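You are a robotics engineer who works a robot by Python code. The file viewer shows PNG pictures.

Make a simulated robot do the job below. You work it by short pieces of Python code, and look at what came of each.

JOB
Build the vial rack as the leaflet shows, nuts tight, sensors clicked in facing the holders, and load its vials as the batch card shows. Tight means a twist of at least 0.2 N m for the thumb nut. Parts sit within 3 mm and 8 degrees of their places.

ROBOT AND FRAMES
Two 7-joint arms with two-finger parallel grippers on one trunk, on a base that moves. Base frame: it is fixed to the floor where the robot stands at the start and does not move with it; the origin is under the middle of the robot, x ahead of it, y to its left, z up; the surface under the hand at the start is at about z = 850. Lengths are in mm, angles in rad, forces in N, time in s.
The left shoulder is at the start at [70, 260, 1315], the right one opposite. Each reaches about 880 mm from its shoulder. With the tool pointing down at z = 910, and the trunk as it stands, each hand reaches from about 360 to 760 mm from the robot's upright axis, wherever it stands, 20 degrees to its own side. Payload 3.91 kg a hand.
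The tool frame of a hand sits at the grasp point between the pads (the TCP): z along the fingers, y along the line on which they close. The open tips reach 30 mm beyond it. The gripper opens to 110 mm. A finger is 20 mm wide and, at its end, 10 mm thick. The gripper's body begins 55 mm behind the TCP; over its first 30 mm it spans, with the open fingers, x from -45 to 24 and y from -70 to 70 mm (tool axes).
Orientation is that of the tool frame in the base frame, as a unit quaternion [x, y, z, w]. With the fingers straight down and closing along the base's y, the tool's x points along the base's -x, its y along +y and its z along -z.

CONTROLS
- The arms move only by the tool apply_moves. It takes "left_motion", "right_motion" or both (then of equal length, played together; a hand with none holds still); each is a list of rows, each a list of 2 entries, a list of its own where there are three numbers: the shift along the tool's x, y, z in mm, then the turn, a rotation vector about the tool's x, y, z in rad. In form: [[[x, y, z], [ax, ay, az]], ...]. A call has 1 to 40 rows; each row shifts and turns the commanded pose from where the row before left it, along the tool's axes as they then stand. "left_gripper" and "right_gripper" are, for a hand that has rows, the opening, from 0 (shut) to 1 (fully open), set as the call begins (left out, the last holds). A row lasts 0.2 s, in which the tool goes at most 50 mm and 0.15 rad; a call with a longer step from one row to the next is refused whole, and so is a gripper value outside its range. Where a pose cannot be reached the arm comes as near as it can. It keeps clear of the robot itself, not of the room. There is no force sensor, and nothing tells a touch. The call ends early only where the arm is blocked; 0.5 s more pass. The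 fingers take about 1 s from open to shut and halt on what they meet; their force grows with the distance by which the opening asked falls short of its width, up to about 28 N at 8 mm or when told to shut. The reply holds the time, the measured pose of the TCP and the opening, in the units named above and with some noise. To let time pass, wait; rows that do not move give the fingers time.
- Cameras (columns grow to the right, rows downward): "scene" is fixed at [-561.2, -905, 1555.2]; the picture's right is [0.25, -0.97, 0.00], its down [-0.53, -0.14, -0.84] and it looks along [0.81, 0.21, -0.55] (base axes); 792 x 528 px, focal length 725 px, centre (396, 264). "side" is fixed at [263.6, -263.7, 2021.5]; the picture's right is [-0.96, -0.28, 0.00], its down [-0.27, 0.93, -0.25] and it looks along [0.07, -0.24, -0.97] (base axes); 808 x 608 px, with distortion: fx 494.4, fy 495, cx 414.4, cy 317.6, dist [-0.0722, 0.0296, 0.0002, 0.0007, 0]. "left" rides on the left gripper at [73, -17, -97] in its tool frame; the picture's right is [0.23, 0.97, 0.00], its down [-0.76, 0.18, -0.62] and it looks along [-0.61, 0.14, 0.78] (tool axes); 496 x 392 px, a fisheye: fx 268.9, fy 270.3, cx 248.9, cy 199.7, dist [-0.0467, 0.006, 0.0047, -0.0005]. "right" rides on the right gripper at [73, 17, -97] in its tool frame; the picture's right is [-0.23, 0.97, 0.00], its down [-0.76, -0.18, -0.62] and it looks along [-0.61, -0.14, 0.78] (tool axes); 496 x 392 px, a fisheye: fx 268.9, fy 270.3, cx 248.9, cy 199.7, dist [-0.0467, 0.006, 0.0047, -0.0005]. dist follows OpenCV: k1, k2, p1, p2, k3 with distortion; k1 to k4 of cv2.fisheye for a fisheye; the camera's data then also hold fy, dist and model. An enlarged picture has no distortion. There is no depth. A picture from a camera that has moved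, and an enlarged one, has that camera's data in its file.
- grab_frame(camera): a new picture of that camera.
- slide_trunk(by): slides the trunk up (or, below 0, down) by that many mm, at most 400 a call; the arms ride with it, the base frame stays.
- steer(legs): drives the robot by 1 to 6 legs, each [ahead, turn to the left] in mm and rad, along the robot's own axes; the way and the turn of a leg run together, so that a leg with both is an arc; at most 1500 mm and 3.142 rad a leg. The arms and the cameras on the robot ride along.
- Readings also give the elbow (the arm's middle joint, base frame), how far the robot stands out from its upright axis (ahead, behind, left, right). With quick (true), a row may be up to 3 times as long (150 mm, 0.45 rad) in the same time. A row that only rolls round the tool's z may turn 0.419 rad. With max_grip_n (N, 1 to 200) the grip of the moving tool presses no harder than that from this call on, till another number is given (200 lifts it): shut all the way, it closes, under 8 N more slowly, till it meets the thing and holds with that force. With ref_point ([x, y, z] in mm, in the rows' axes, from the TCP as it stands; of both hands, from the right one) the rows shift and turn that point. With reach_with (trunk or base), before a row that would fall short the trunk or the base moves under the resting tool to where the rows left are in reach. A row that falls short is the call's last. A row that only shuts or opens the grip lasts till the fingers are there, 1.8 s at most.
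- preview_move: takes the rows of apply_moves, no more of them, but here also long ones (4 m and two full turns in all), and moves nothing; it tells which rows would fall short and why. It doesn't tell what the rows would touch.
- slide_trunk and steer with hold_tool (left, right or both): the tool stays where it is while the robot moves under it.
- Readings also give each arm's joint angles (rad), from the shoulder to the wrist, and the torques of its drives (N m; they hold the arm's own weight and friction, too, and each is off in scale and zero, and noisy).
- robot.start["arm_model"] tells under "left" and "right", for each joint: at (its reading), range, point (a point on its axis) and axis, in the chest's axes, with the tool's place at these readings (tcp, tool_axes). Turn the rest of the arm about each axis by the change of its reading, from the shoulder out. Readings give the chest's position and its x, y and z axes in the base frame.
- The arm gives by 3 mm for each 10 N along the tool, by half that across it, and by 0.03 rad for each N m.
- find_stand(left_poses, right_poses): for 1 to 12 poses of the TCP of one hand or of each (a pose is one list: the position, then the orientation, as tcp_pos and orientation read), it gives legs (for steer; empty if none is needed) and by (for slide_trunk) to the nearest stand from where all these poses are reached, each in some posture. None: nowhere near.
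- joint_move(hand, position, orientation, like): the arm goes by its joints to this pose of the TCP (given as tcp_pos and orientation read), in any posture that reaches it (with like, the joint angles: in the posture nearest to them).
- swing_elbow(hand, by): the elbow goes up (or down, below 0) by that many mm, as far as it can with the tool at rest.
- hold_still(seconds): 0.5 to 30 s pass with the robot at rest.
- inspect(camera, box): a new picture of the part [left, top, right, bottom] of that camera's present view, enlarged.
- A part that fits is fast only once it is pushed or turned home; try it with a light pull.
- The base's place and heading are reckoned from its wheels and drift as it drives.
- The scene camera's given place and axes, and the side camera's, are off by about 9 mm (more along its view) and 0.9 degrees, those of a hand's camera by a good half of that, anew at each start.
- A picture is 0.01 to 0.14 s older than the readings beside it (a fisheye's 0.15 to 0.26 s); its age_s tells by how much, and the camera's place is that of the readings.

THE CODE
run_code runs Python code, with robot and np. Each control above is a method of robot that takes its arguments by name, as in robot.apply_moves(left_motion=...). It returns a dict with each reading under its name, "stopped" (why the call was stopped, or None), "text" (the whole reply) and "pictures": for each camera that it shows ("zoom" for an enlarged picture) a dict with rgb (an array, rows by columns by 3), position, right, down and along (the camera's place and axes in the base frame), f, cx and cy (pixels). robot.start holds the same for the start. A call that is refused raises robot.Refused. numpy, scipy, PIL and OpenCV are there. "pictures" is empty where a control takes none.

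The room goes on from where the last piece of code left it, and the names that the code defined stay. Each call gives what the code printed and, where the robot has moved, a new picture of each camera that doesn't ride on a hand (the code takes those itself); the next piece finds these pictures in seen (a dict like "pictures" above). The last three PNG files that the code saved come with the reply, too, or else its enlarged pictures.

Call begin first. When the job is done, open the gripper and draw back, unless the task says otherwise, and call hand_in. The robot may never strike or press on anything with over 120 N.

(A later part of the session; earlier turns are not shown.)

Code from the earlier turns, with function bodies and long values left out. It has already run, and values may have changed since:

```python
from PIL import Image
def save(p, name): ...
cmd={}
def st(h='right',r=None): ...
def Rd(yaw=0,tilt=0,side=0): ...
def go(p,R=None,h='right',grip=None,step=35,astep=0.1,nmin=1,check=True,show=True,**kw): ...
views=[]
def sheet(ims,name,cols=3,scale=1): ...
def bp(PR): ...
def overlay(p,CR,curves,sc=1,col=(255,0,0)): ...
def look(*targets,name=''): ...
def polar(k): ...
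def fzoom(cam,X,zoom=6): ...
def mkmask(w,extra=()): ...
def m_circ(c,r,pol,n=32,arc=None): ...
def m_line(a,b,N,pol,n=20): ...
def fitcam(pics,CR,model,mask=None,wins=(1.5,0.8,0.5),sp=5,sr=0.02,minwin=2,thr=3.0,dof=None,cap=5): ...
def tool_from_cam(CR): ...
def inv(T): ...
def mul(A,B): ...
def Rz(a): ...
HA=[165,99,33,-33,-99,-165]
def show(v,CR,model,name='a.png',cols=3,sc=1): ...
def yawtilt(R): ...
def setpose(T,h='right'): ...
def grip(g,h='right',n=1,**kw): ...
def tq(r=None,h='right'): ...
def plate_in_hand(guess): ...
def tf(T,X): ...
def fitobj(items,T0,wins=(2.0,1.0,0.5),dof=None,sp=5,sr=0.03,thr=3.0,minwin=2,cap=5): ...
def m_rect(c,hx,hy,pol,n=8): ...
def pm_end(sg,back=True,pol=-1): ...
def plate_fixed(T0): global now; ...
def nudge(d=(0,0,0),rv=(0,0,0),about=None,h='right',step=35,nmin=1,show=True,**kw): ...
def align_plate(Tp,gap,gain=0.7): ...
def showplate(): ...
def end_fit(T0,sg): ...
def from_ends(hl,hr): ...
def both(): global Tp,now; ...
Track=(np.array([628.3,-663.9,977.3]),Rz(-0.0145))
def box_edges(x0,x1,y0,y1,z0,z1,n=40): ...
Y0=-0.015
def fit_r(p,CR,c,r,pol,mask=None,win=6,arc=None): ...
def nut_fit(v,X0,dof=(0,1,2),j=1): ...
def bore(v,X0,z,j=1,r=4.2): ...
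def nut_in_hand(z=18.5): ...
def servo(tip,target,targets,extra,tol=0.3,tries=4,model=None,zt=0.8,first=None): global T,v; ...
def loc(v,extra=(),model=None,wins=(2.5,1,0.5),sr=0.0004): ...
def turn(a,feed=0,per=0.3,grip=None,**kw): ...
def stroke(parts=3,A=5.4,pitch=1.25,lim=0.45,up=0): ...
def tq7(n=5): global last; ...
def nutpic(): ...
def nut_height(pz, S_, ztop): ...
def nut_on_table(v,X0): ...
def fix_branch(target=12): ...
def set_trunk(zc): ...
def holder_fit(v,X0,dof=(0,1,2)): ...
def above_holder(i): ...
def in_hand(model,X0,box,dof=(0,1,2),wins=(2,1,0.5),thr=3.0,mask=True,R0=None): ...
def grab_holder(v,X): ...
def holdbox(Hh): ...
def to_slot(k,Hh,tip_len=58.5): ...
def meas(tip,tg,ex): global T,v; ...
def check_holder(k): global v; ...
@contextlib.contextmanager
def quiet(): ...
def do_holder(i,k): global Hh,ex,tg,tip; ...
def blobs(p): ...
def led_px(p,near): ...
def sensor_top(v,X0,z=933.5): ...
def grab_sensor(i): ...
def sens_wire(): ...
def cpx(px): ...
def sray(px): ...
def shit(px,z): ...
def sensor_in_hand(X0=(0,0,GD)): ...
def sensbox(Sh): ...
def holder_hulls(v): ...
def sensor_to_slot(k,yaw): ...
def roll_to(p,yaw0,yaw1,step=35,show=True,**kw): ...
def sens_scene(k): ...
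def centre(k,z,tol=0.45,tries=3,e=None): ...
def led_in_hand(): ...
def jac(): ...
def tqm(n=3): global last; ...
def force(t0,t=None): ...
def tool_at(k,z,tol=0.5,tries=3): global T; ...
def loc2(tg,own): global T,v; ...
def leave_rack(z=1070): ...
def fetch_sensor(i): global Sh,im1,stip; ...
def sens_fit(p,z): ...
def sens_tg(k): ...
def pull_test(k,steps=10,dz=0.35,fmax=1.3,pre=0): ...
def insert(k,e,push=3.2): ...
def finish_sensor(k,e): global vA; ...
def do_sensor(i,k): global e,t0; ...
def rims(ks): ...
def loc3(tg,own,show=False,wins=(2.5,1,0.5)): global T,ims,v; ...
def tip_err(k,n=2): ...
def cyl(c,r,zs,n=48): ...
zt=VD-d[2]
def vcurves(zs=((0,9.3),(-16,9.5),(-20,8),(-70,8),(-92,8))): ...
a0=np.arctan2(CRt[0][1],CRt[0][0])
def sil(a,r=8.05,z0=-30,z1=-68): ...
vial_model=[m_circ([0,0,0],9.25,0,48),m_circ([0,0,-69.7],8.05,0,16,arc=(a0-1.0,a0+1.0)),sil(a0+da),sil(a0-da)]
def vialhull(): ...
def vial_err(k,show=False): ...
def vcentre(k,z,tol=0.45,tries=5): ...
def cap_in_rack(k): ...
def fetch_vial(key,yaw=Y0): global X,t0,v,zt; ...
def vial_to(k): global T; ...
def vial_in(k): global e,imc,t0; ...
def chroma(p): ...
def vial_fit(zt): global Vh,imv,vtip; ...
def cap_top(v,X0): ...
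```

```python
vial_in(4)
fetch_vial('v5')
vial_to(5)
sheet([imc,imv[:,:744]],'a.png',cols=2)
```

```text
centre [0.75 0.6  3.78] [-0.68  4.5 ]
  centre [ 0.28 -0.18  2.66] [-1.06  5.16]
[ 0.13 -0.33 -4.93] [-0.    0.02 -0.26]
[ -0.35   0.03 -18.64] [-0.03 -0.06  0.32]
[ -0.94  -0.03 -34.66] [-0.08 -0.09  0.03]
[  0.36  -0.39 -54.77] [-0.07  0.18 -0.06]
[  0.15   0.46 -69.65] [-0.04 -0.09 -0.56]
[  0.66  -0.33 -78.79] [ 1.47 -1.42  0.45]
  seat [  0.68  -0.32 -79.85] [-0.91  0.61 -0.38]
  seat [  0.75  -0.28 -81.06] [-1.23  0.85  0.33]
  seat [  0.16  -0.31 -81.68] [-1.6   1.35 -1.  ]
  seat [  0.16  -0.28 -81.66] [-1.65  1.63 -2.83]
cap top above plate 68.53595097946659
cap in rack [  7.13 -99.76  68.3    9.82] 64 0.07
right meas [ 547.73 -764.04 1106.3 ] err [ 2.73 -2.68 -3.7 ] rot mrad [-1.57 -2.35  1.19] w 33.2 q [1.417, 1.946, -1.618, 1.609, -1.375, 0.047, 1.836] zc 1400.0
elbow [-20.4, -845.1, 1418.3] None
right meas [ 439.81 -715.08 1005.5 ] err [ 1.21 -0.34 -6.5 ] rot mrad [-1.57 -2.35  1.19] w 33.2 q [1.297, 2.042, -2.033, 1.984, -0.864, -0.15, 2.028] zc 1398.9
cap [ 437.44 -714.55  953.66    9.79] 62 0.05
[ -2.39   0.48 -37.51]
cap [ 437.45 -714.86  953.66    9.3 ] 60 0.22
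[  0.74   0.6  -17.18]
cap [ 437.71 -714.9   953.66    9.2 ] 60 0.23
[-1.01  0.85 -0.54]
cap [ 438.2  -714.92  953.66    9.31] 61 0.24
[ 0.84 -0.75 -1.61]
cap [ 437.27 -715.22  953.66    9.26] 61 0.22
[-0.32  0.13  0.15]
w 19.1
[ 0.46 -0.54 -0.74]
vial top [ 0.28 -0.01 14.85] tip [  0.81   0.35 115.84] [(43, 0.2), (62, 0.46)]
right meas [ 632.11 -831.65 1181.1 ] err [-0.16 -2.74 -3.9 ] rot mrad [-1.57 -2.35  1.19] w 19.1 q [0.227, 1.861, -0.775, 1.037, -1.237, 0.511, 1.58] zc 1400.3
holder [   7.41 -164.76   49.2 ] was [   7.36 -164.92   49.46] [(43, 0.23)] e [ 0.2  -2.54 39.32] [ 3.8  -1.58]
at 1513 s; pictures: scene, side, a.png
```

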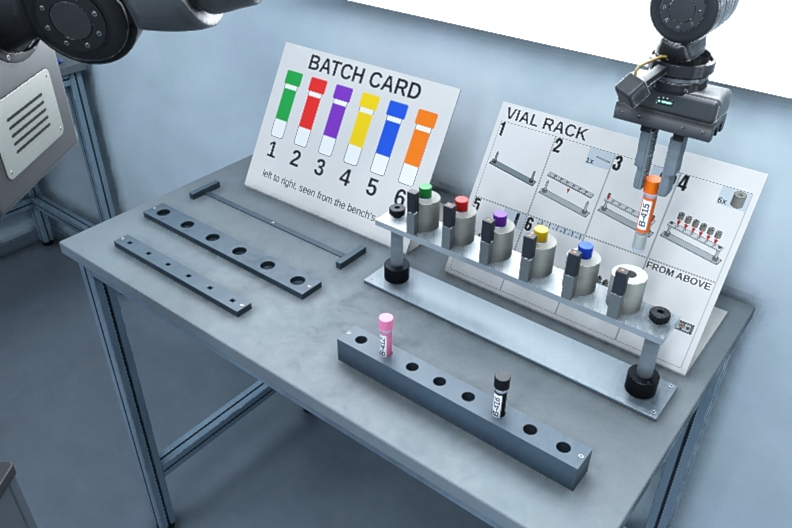

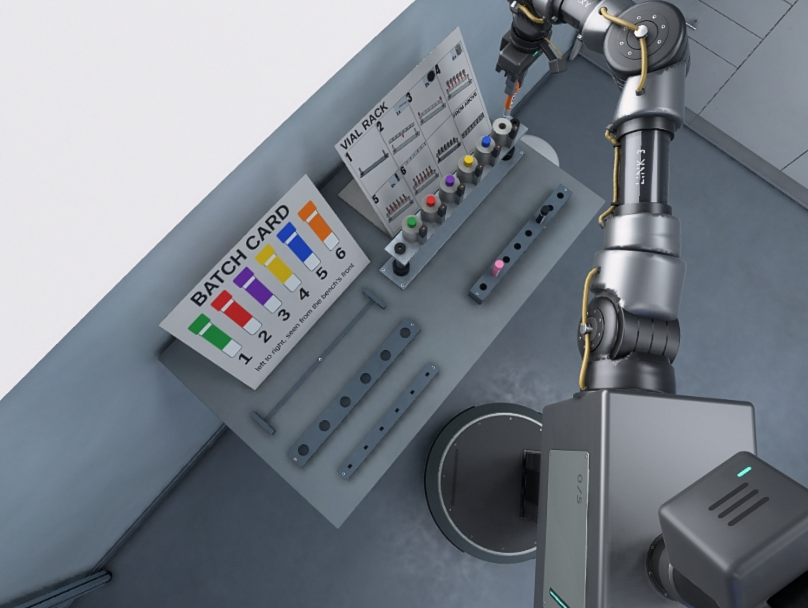

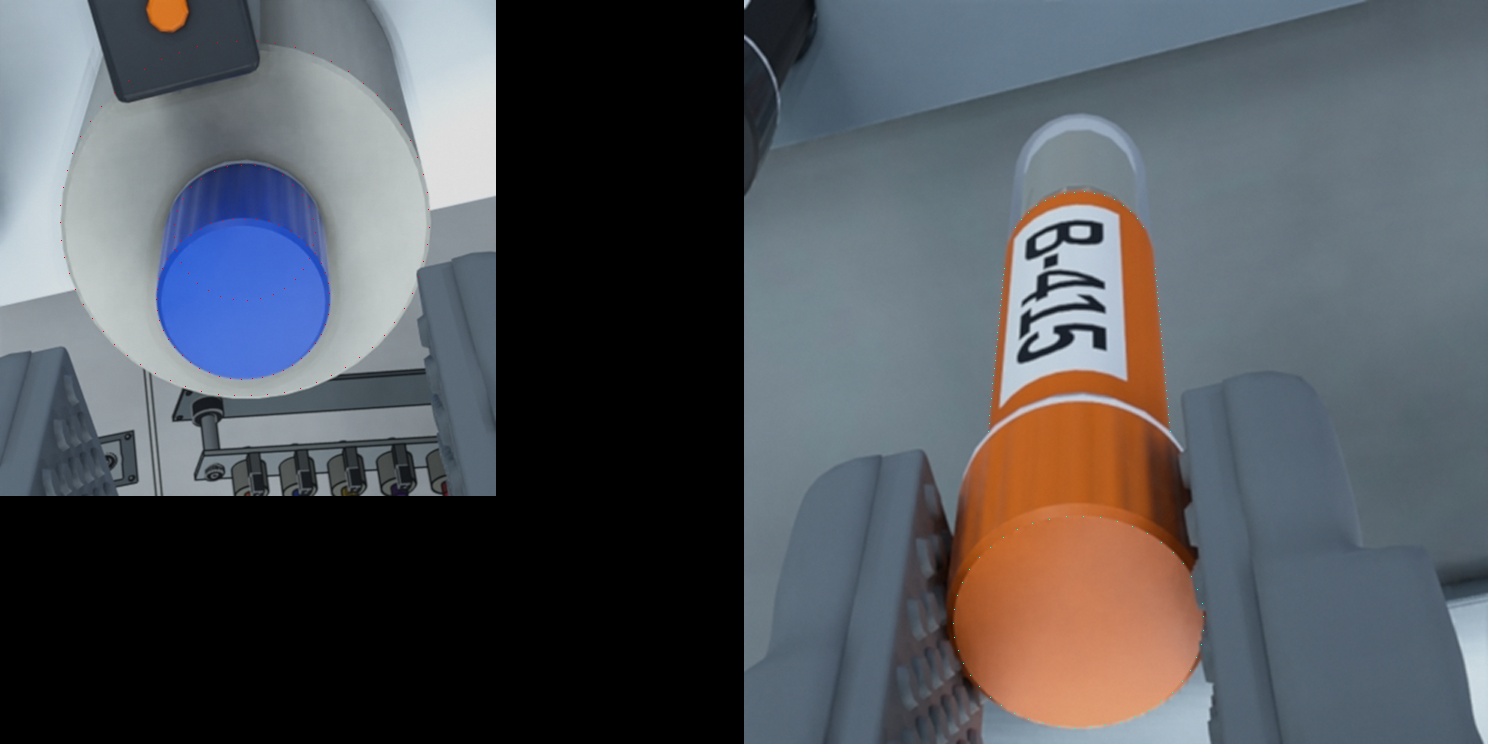

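```python
vial_in(5)
P=bp(cmd['right'])[0]
go((P[0],P[1],1130),show=False)
go((560,-760,1160),show=False)
st()
pa=fzoom('scene',tf(Track,np.array([0,0,0.])),2.2)
save(pa,'a.png');Image.fromarray(imc).save('b.png')
```

```text
centre [1.5  1.46 1.23] [ 2.15 -1.79]
  centre [0.41 0.1  3.04] [ 3.28 -1.79]
[-0.91 -0.61 -5.01] [ 0.07 -0.26 -0.69]
[  0.56   0.22 -16.36] [ 0.38 -0.12  0.4 ]
[ -0.55  -0.92 -35.45] [-0.54 -0.02 -0.64]
[ -0.01   0.19 -55.82] [0.07 0.52 0.36]
[  0.62  -0.18 -70.  ] [ 0.37 -0.42  0.62]
[  0.48   0.46 -78.19] [ 0.01  0.29 -0.33]
  seat [  0.42   0.06 -79.43] [-0.3  -0.2  -0.37]
  seat [  0.16   0.   -80.39] [-0.27 -0.42 -0.69]
  seat [  0.37  -0.05 -80.72] [-0.41 -0.15 -0.5 ]
  seat [  0.53  -0.11 -82.27] [-0.1  -0.52 -1.39]
  seat [  0.57  -0.09 -82.27] [-0.32  0.03 -3.06]
cap top above plate 67.92713045164496
cap in rack [   6.56 -164.64   68.3     9.8 ] 64 0.06
right meas [ 561.89 -760.   1154.3 ] err [ 1.89 -0.   -5.7 ] rot mrad [-3.14 -4.7  -2.72] w 33.1 q [0.611, 2.032, -1.182, 1.681, -1.014, 0.311, 1.998] zc 1400.3
at 1550 s; pictures: scene, side, a.png, b.png
```

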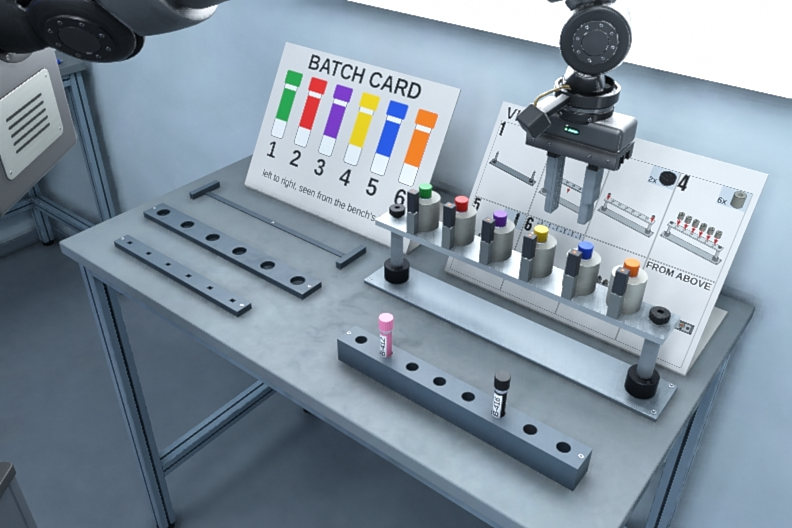

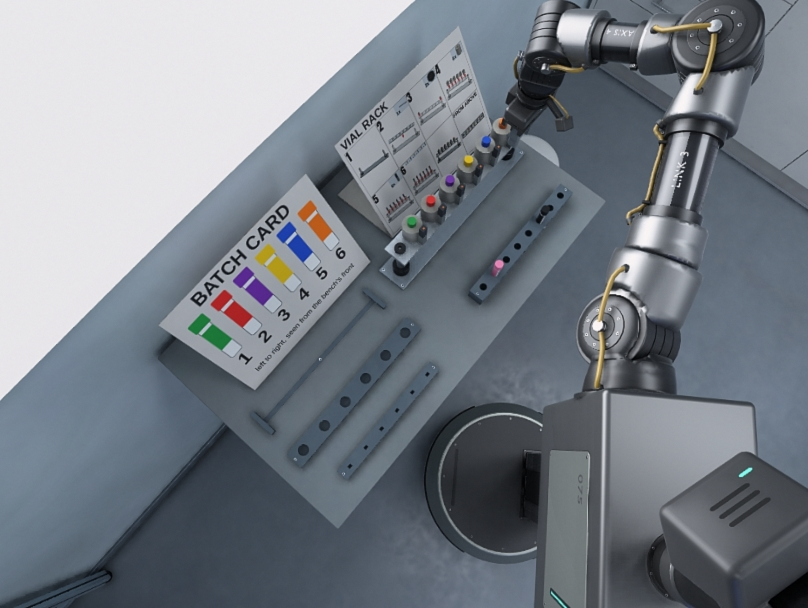

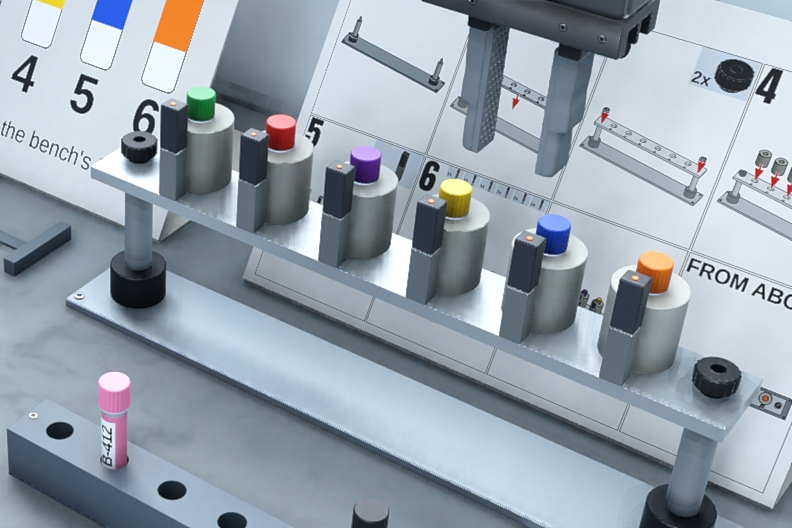

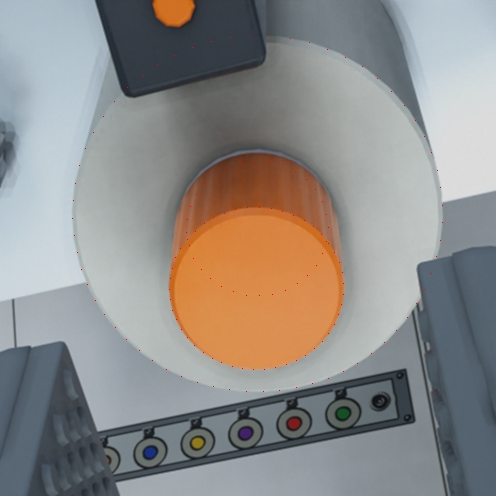

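```python
roll_to((560,-664,1160),Y0,np.pi,show=False)
go((650,-664,1150),Rd(np.pi),step=25)
v=look(*[(tf(Track,np.array([-15,h,58.])),26) for h in HA]);views.pop()
sheet([p['rgb'] for p in v['pics'][1:]],'a.png',cols=3)
save(v['pics'][0],'b.png')
```

```text
right meas [ 653.08 -664.14 1144.2 ] err [ 3.08 -0.14 -5.8 ] rot mrad [-4.32  1.15 -1.66] w 33.1 q [-0.176, 1.997, -0.513, 1.613, -0.853, 0.389, -0.873] zc 1400.3
at 1557 s; pictures: scene, side, a.png, b.png
```

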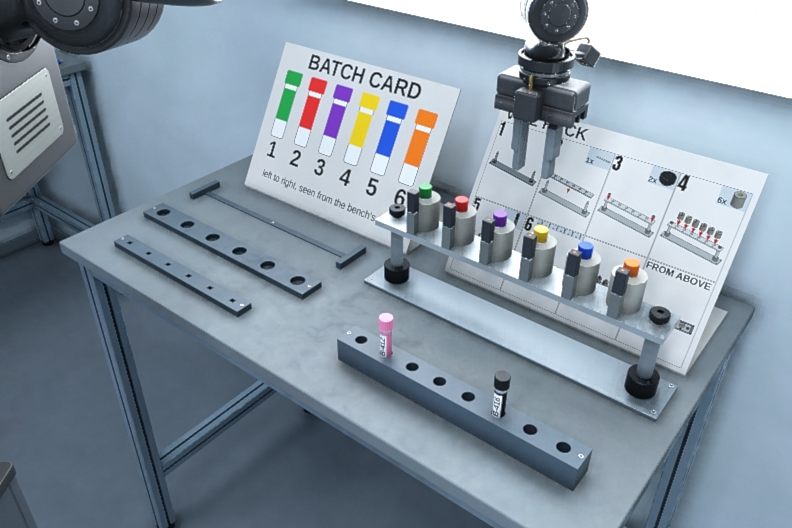

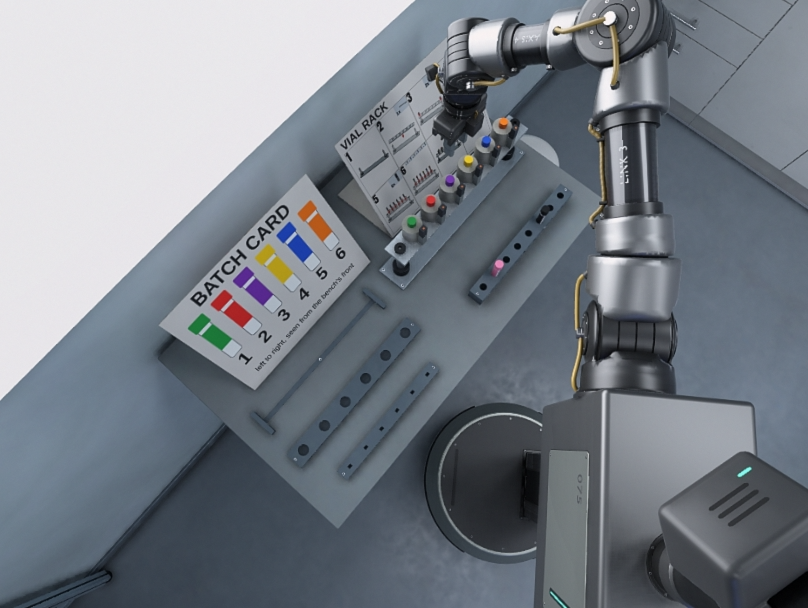

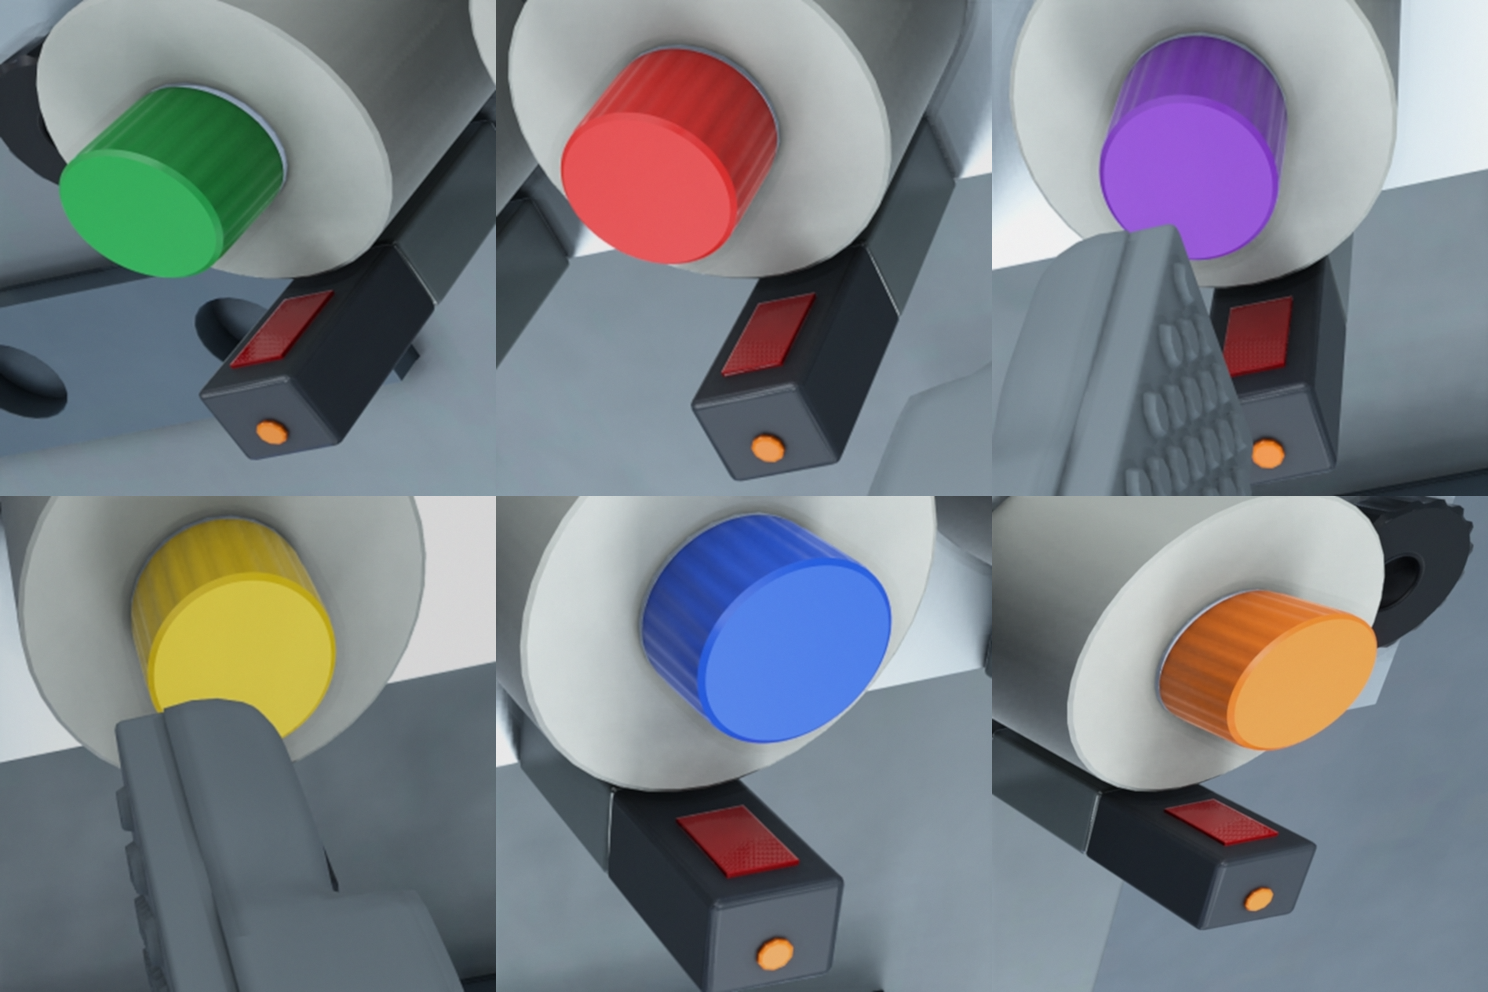

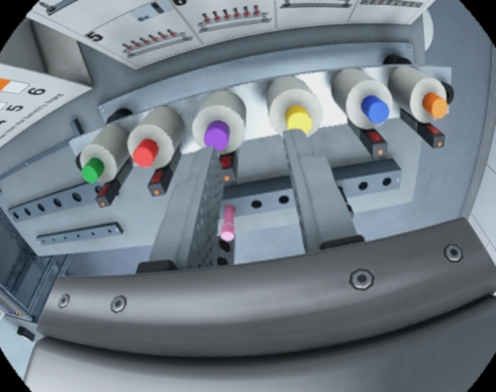

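```python
grip(1.0,max_grip_n=200);grip(1.0,n=3)
v=look(*[(tf(Track,np.array([-15,h,58.])),26) for h in HA]);views.pop()
mod=rims(range(6))
Tt=inv(mul(inv(Track),v['T']))
ps=[[tf(Tt,np.array([7+11*np.cos(a),h+11*np.sin(a),z_])) for a in np.linspace(0,6.28,12) for z_ in (48,70)] for h in HA]
m=mkmask(v['w'],ps)
To,info=fitobj([(p,v['CR'],[x for x in mod[1::2]],m) for p in v['pics']],Track,dof=[0,1,2],wins=(2.5,1,0.5));print(To[0]-Track[0],info)
CRr=mul(inv(To),v['CR'])
ims=[overlay(p,CRr,[e_+[-24.7,h,72] for e_ in box_edges(-6,6,-7,7,-72,0,60)]+cyl([7,h],9.5,[68.2]),1,col=(0,255,255)) for p,h in zip(v['pics'][1:],HA)]
sheet(ims,'a.png',cols=3)
```

```text
[-0.83  0.81 -0.95] [(260, 0.31), (19, 0.82), (32, 1.01), (31, 0.6), (27, 0.65), (18, 0.66), (37, 0.48)]
at 1559 s; pictures: scene, side, a.png
```

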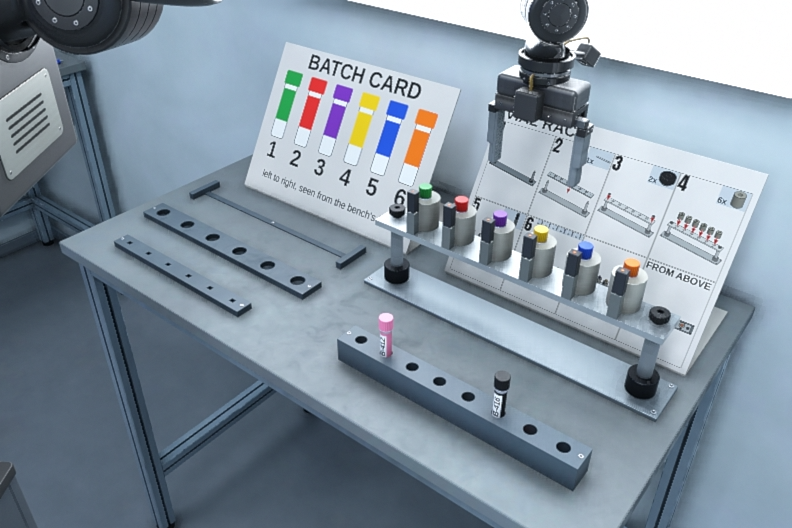

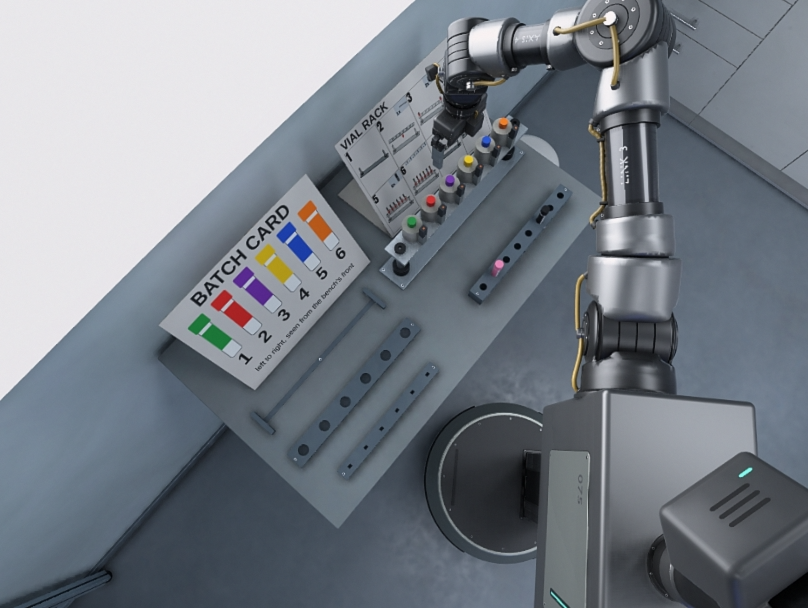

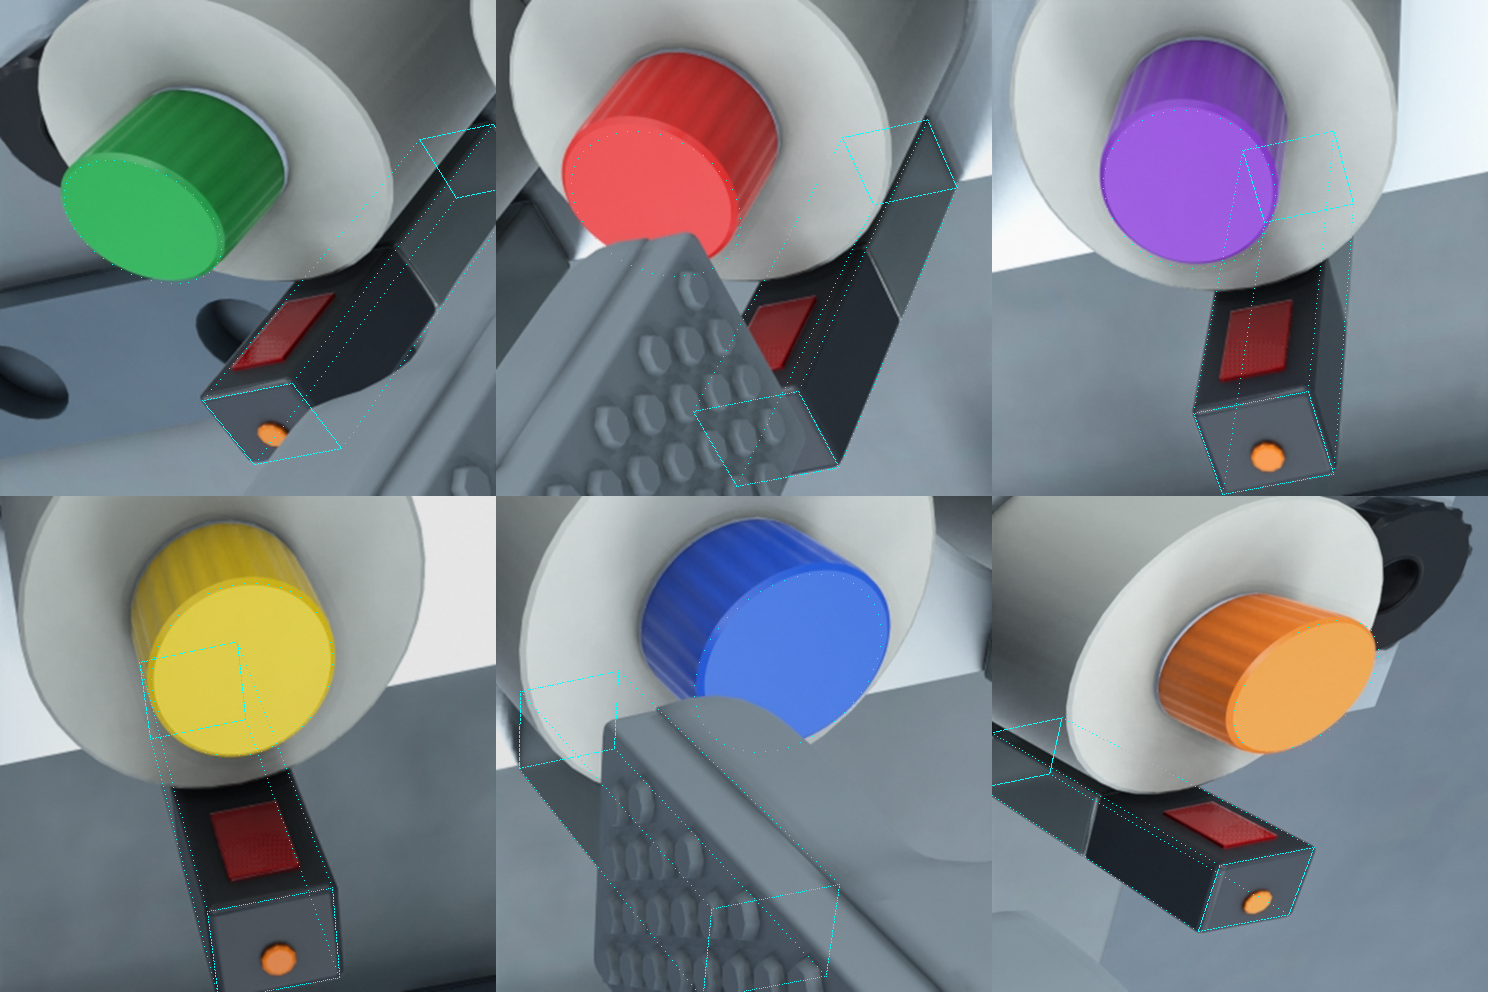

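```python
go((650,-664,1190),show=False)
go((420,-690,1200),step=30)
last=robot.hold_still(seconds=2)
a=fzoom('scene',tf(Track,np.array([0,213,5.])),6);b=fzoom('scene',tf(Track,np.array([0,-213,5.])),6)
sheet([a['rgb'],b['rgb']],'a.png',cols=2)
save(fzoom('side',tf(Track,np.array([0,0,30.])),3.2),'b.png')
print(last['right_gripper_width'],last['left_gripper_width'])
```

```text
right meas [ 421.63 -690.36 1196.2 ] err [ 1.63 -0.36 -3.8 ] rot mrad [-3.51 -2.77 -1.66] w 109.9 q [0.497, 2.423, -1.325, 2.299, -0.663, 0.194, -0.906] zc 1400.4
109.9 110.1
at 1564 s; pictures: scene, side, a.png, b.png
```

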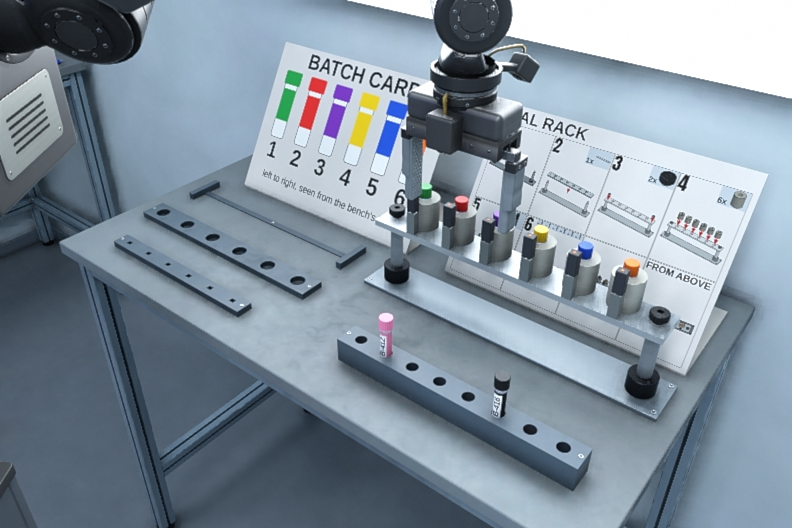

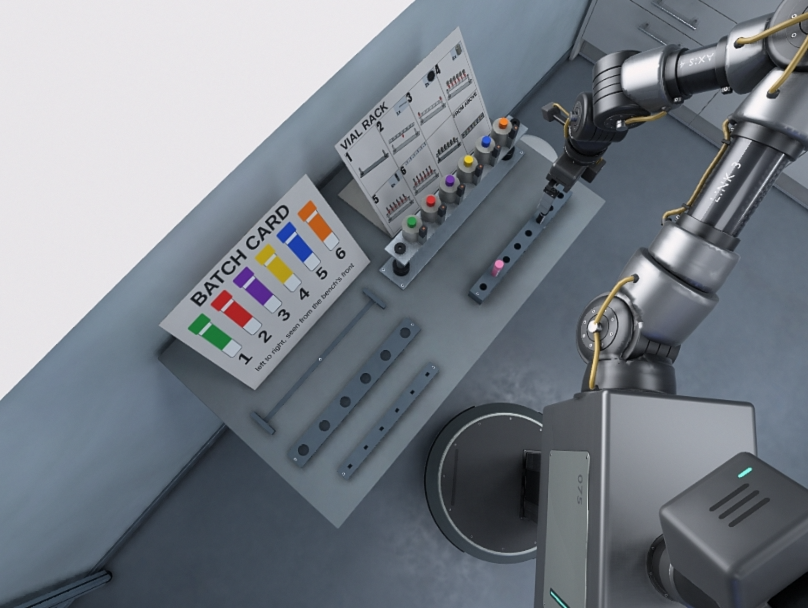

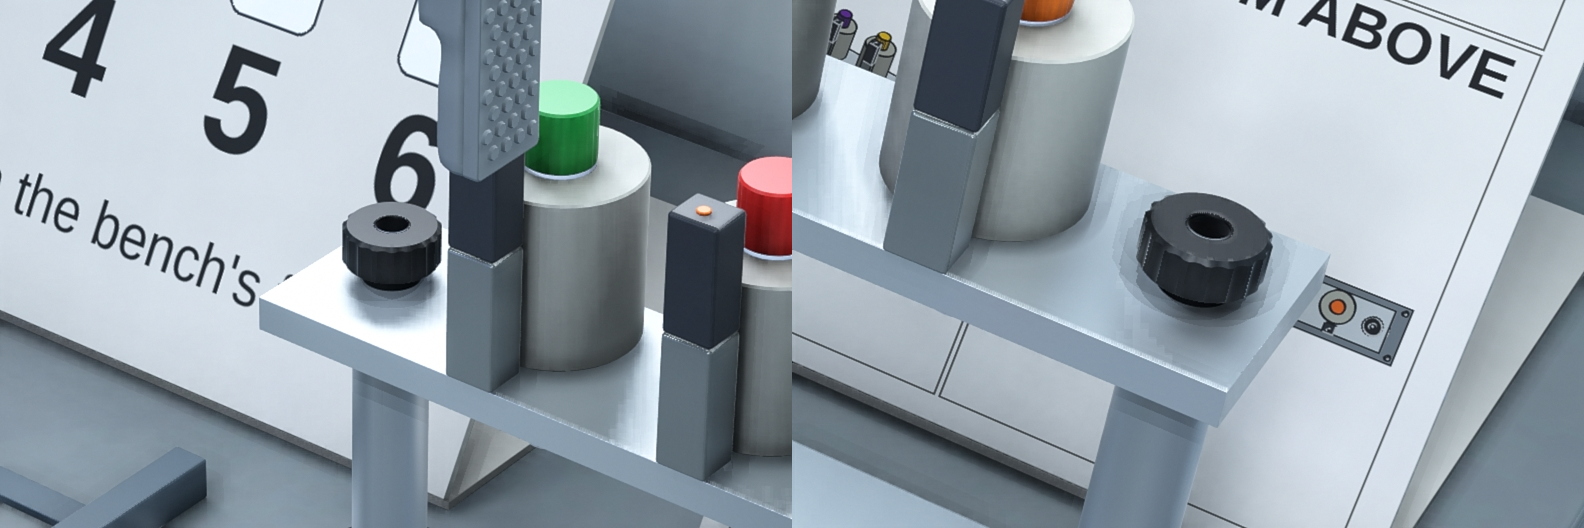

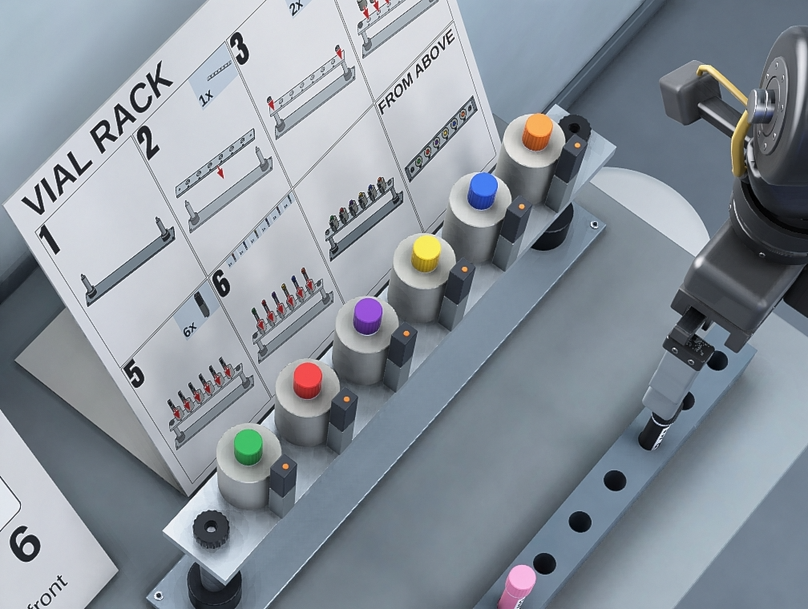

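Request:
hand_in()

```text
Handed in.
```

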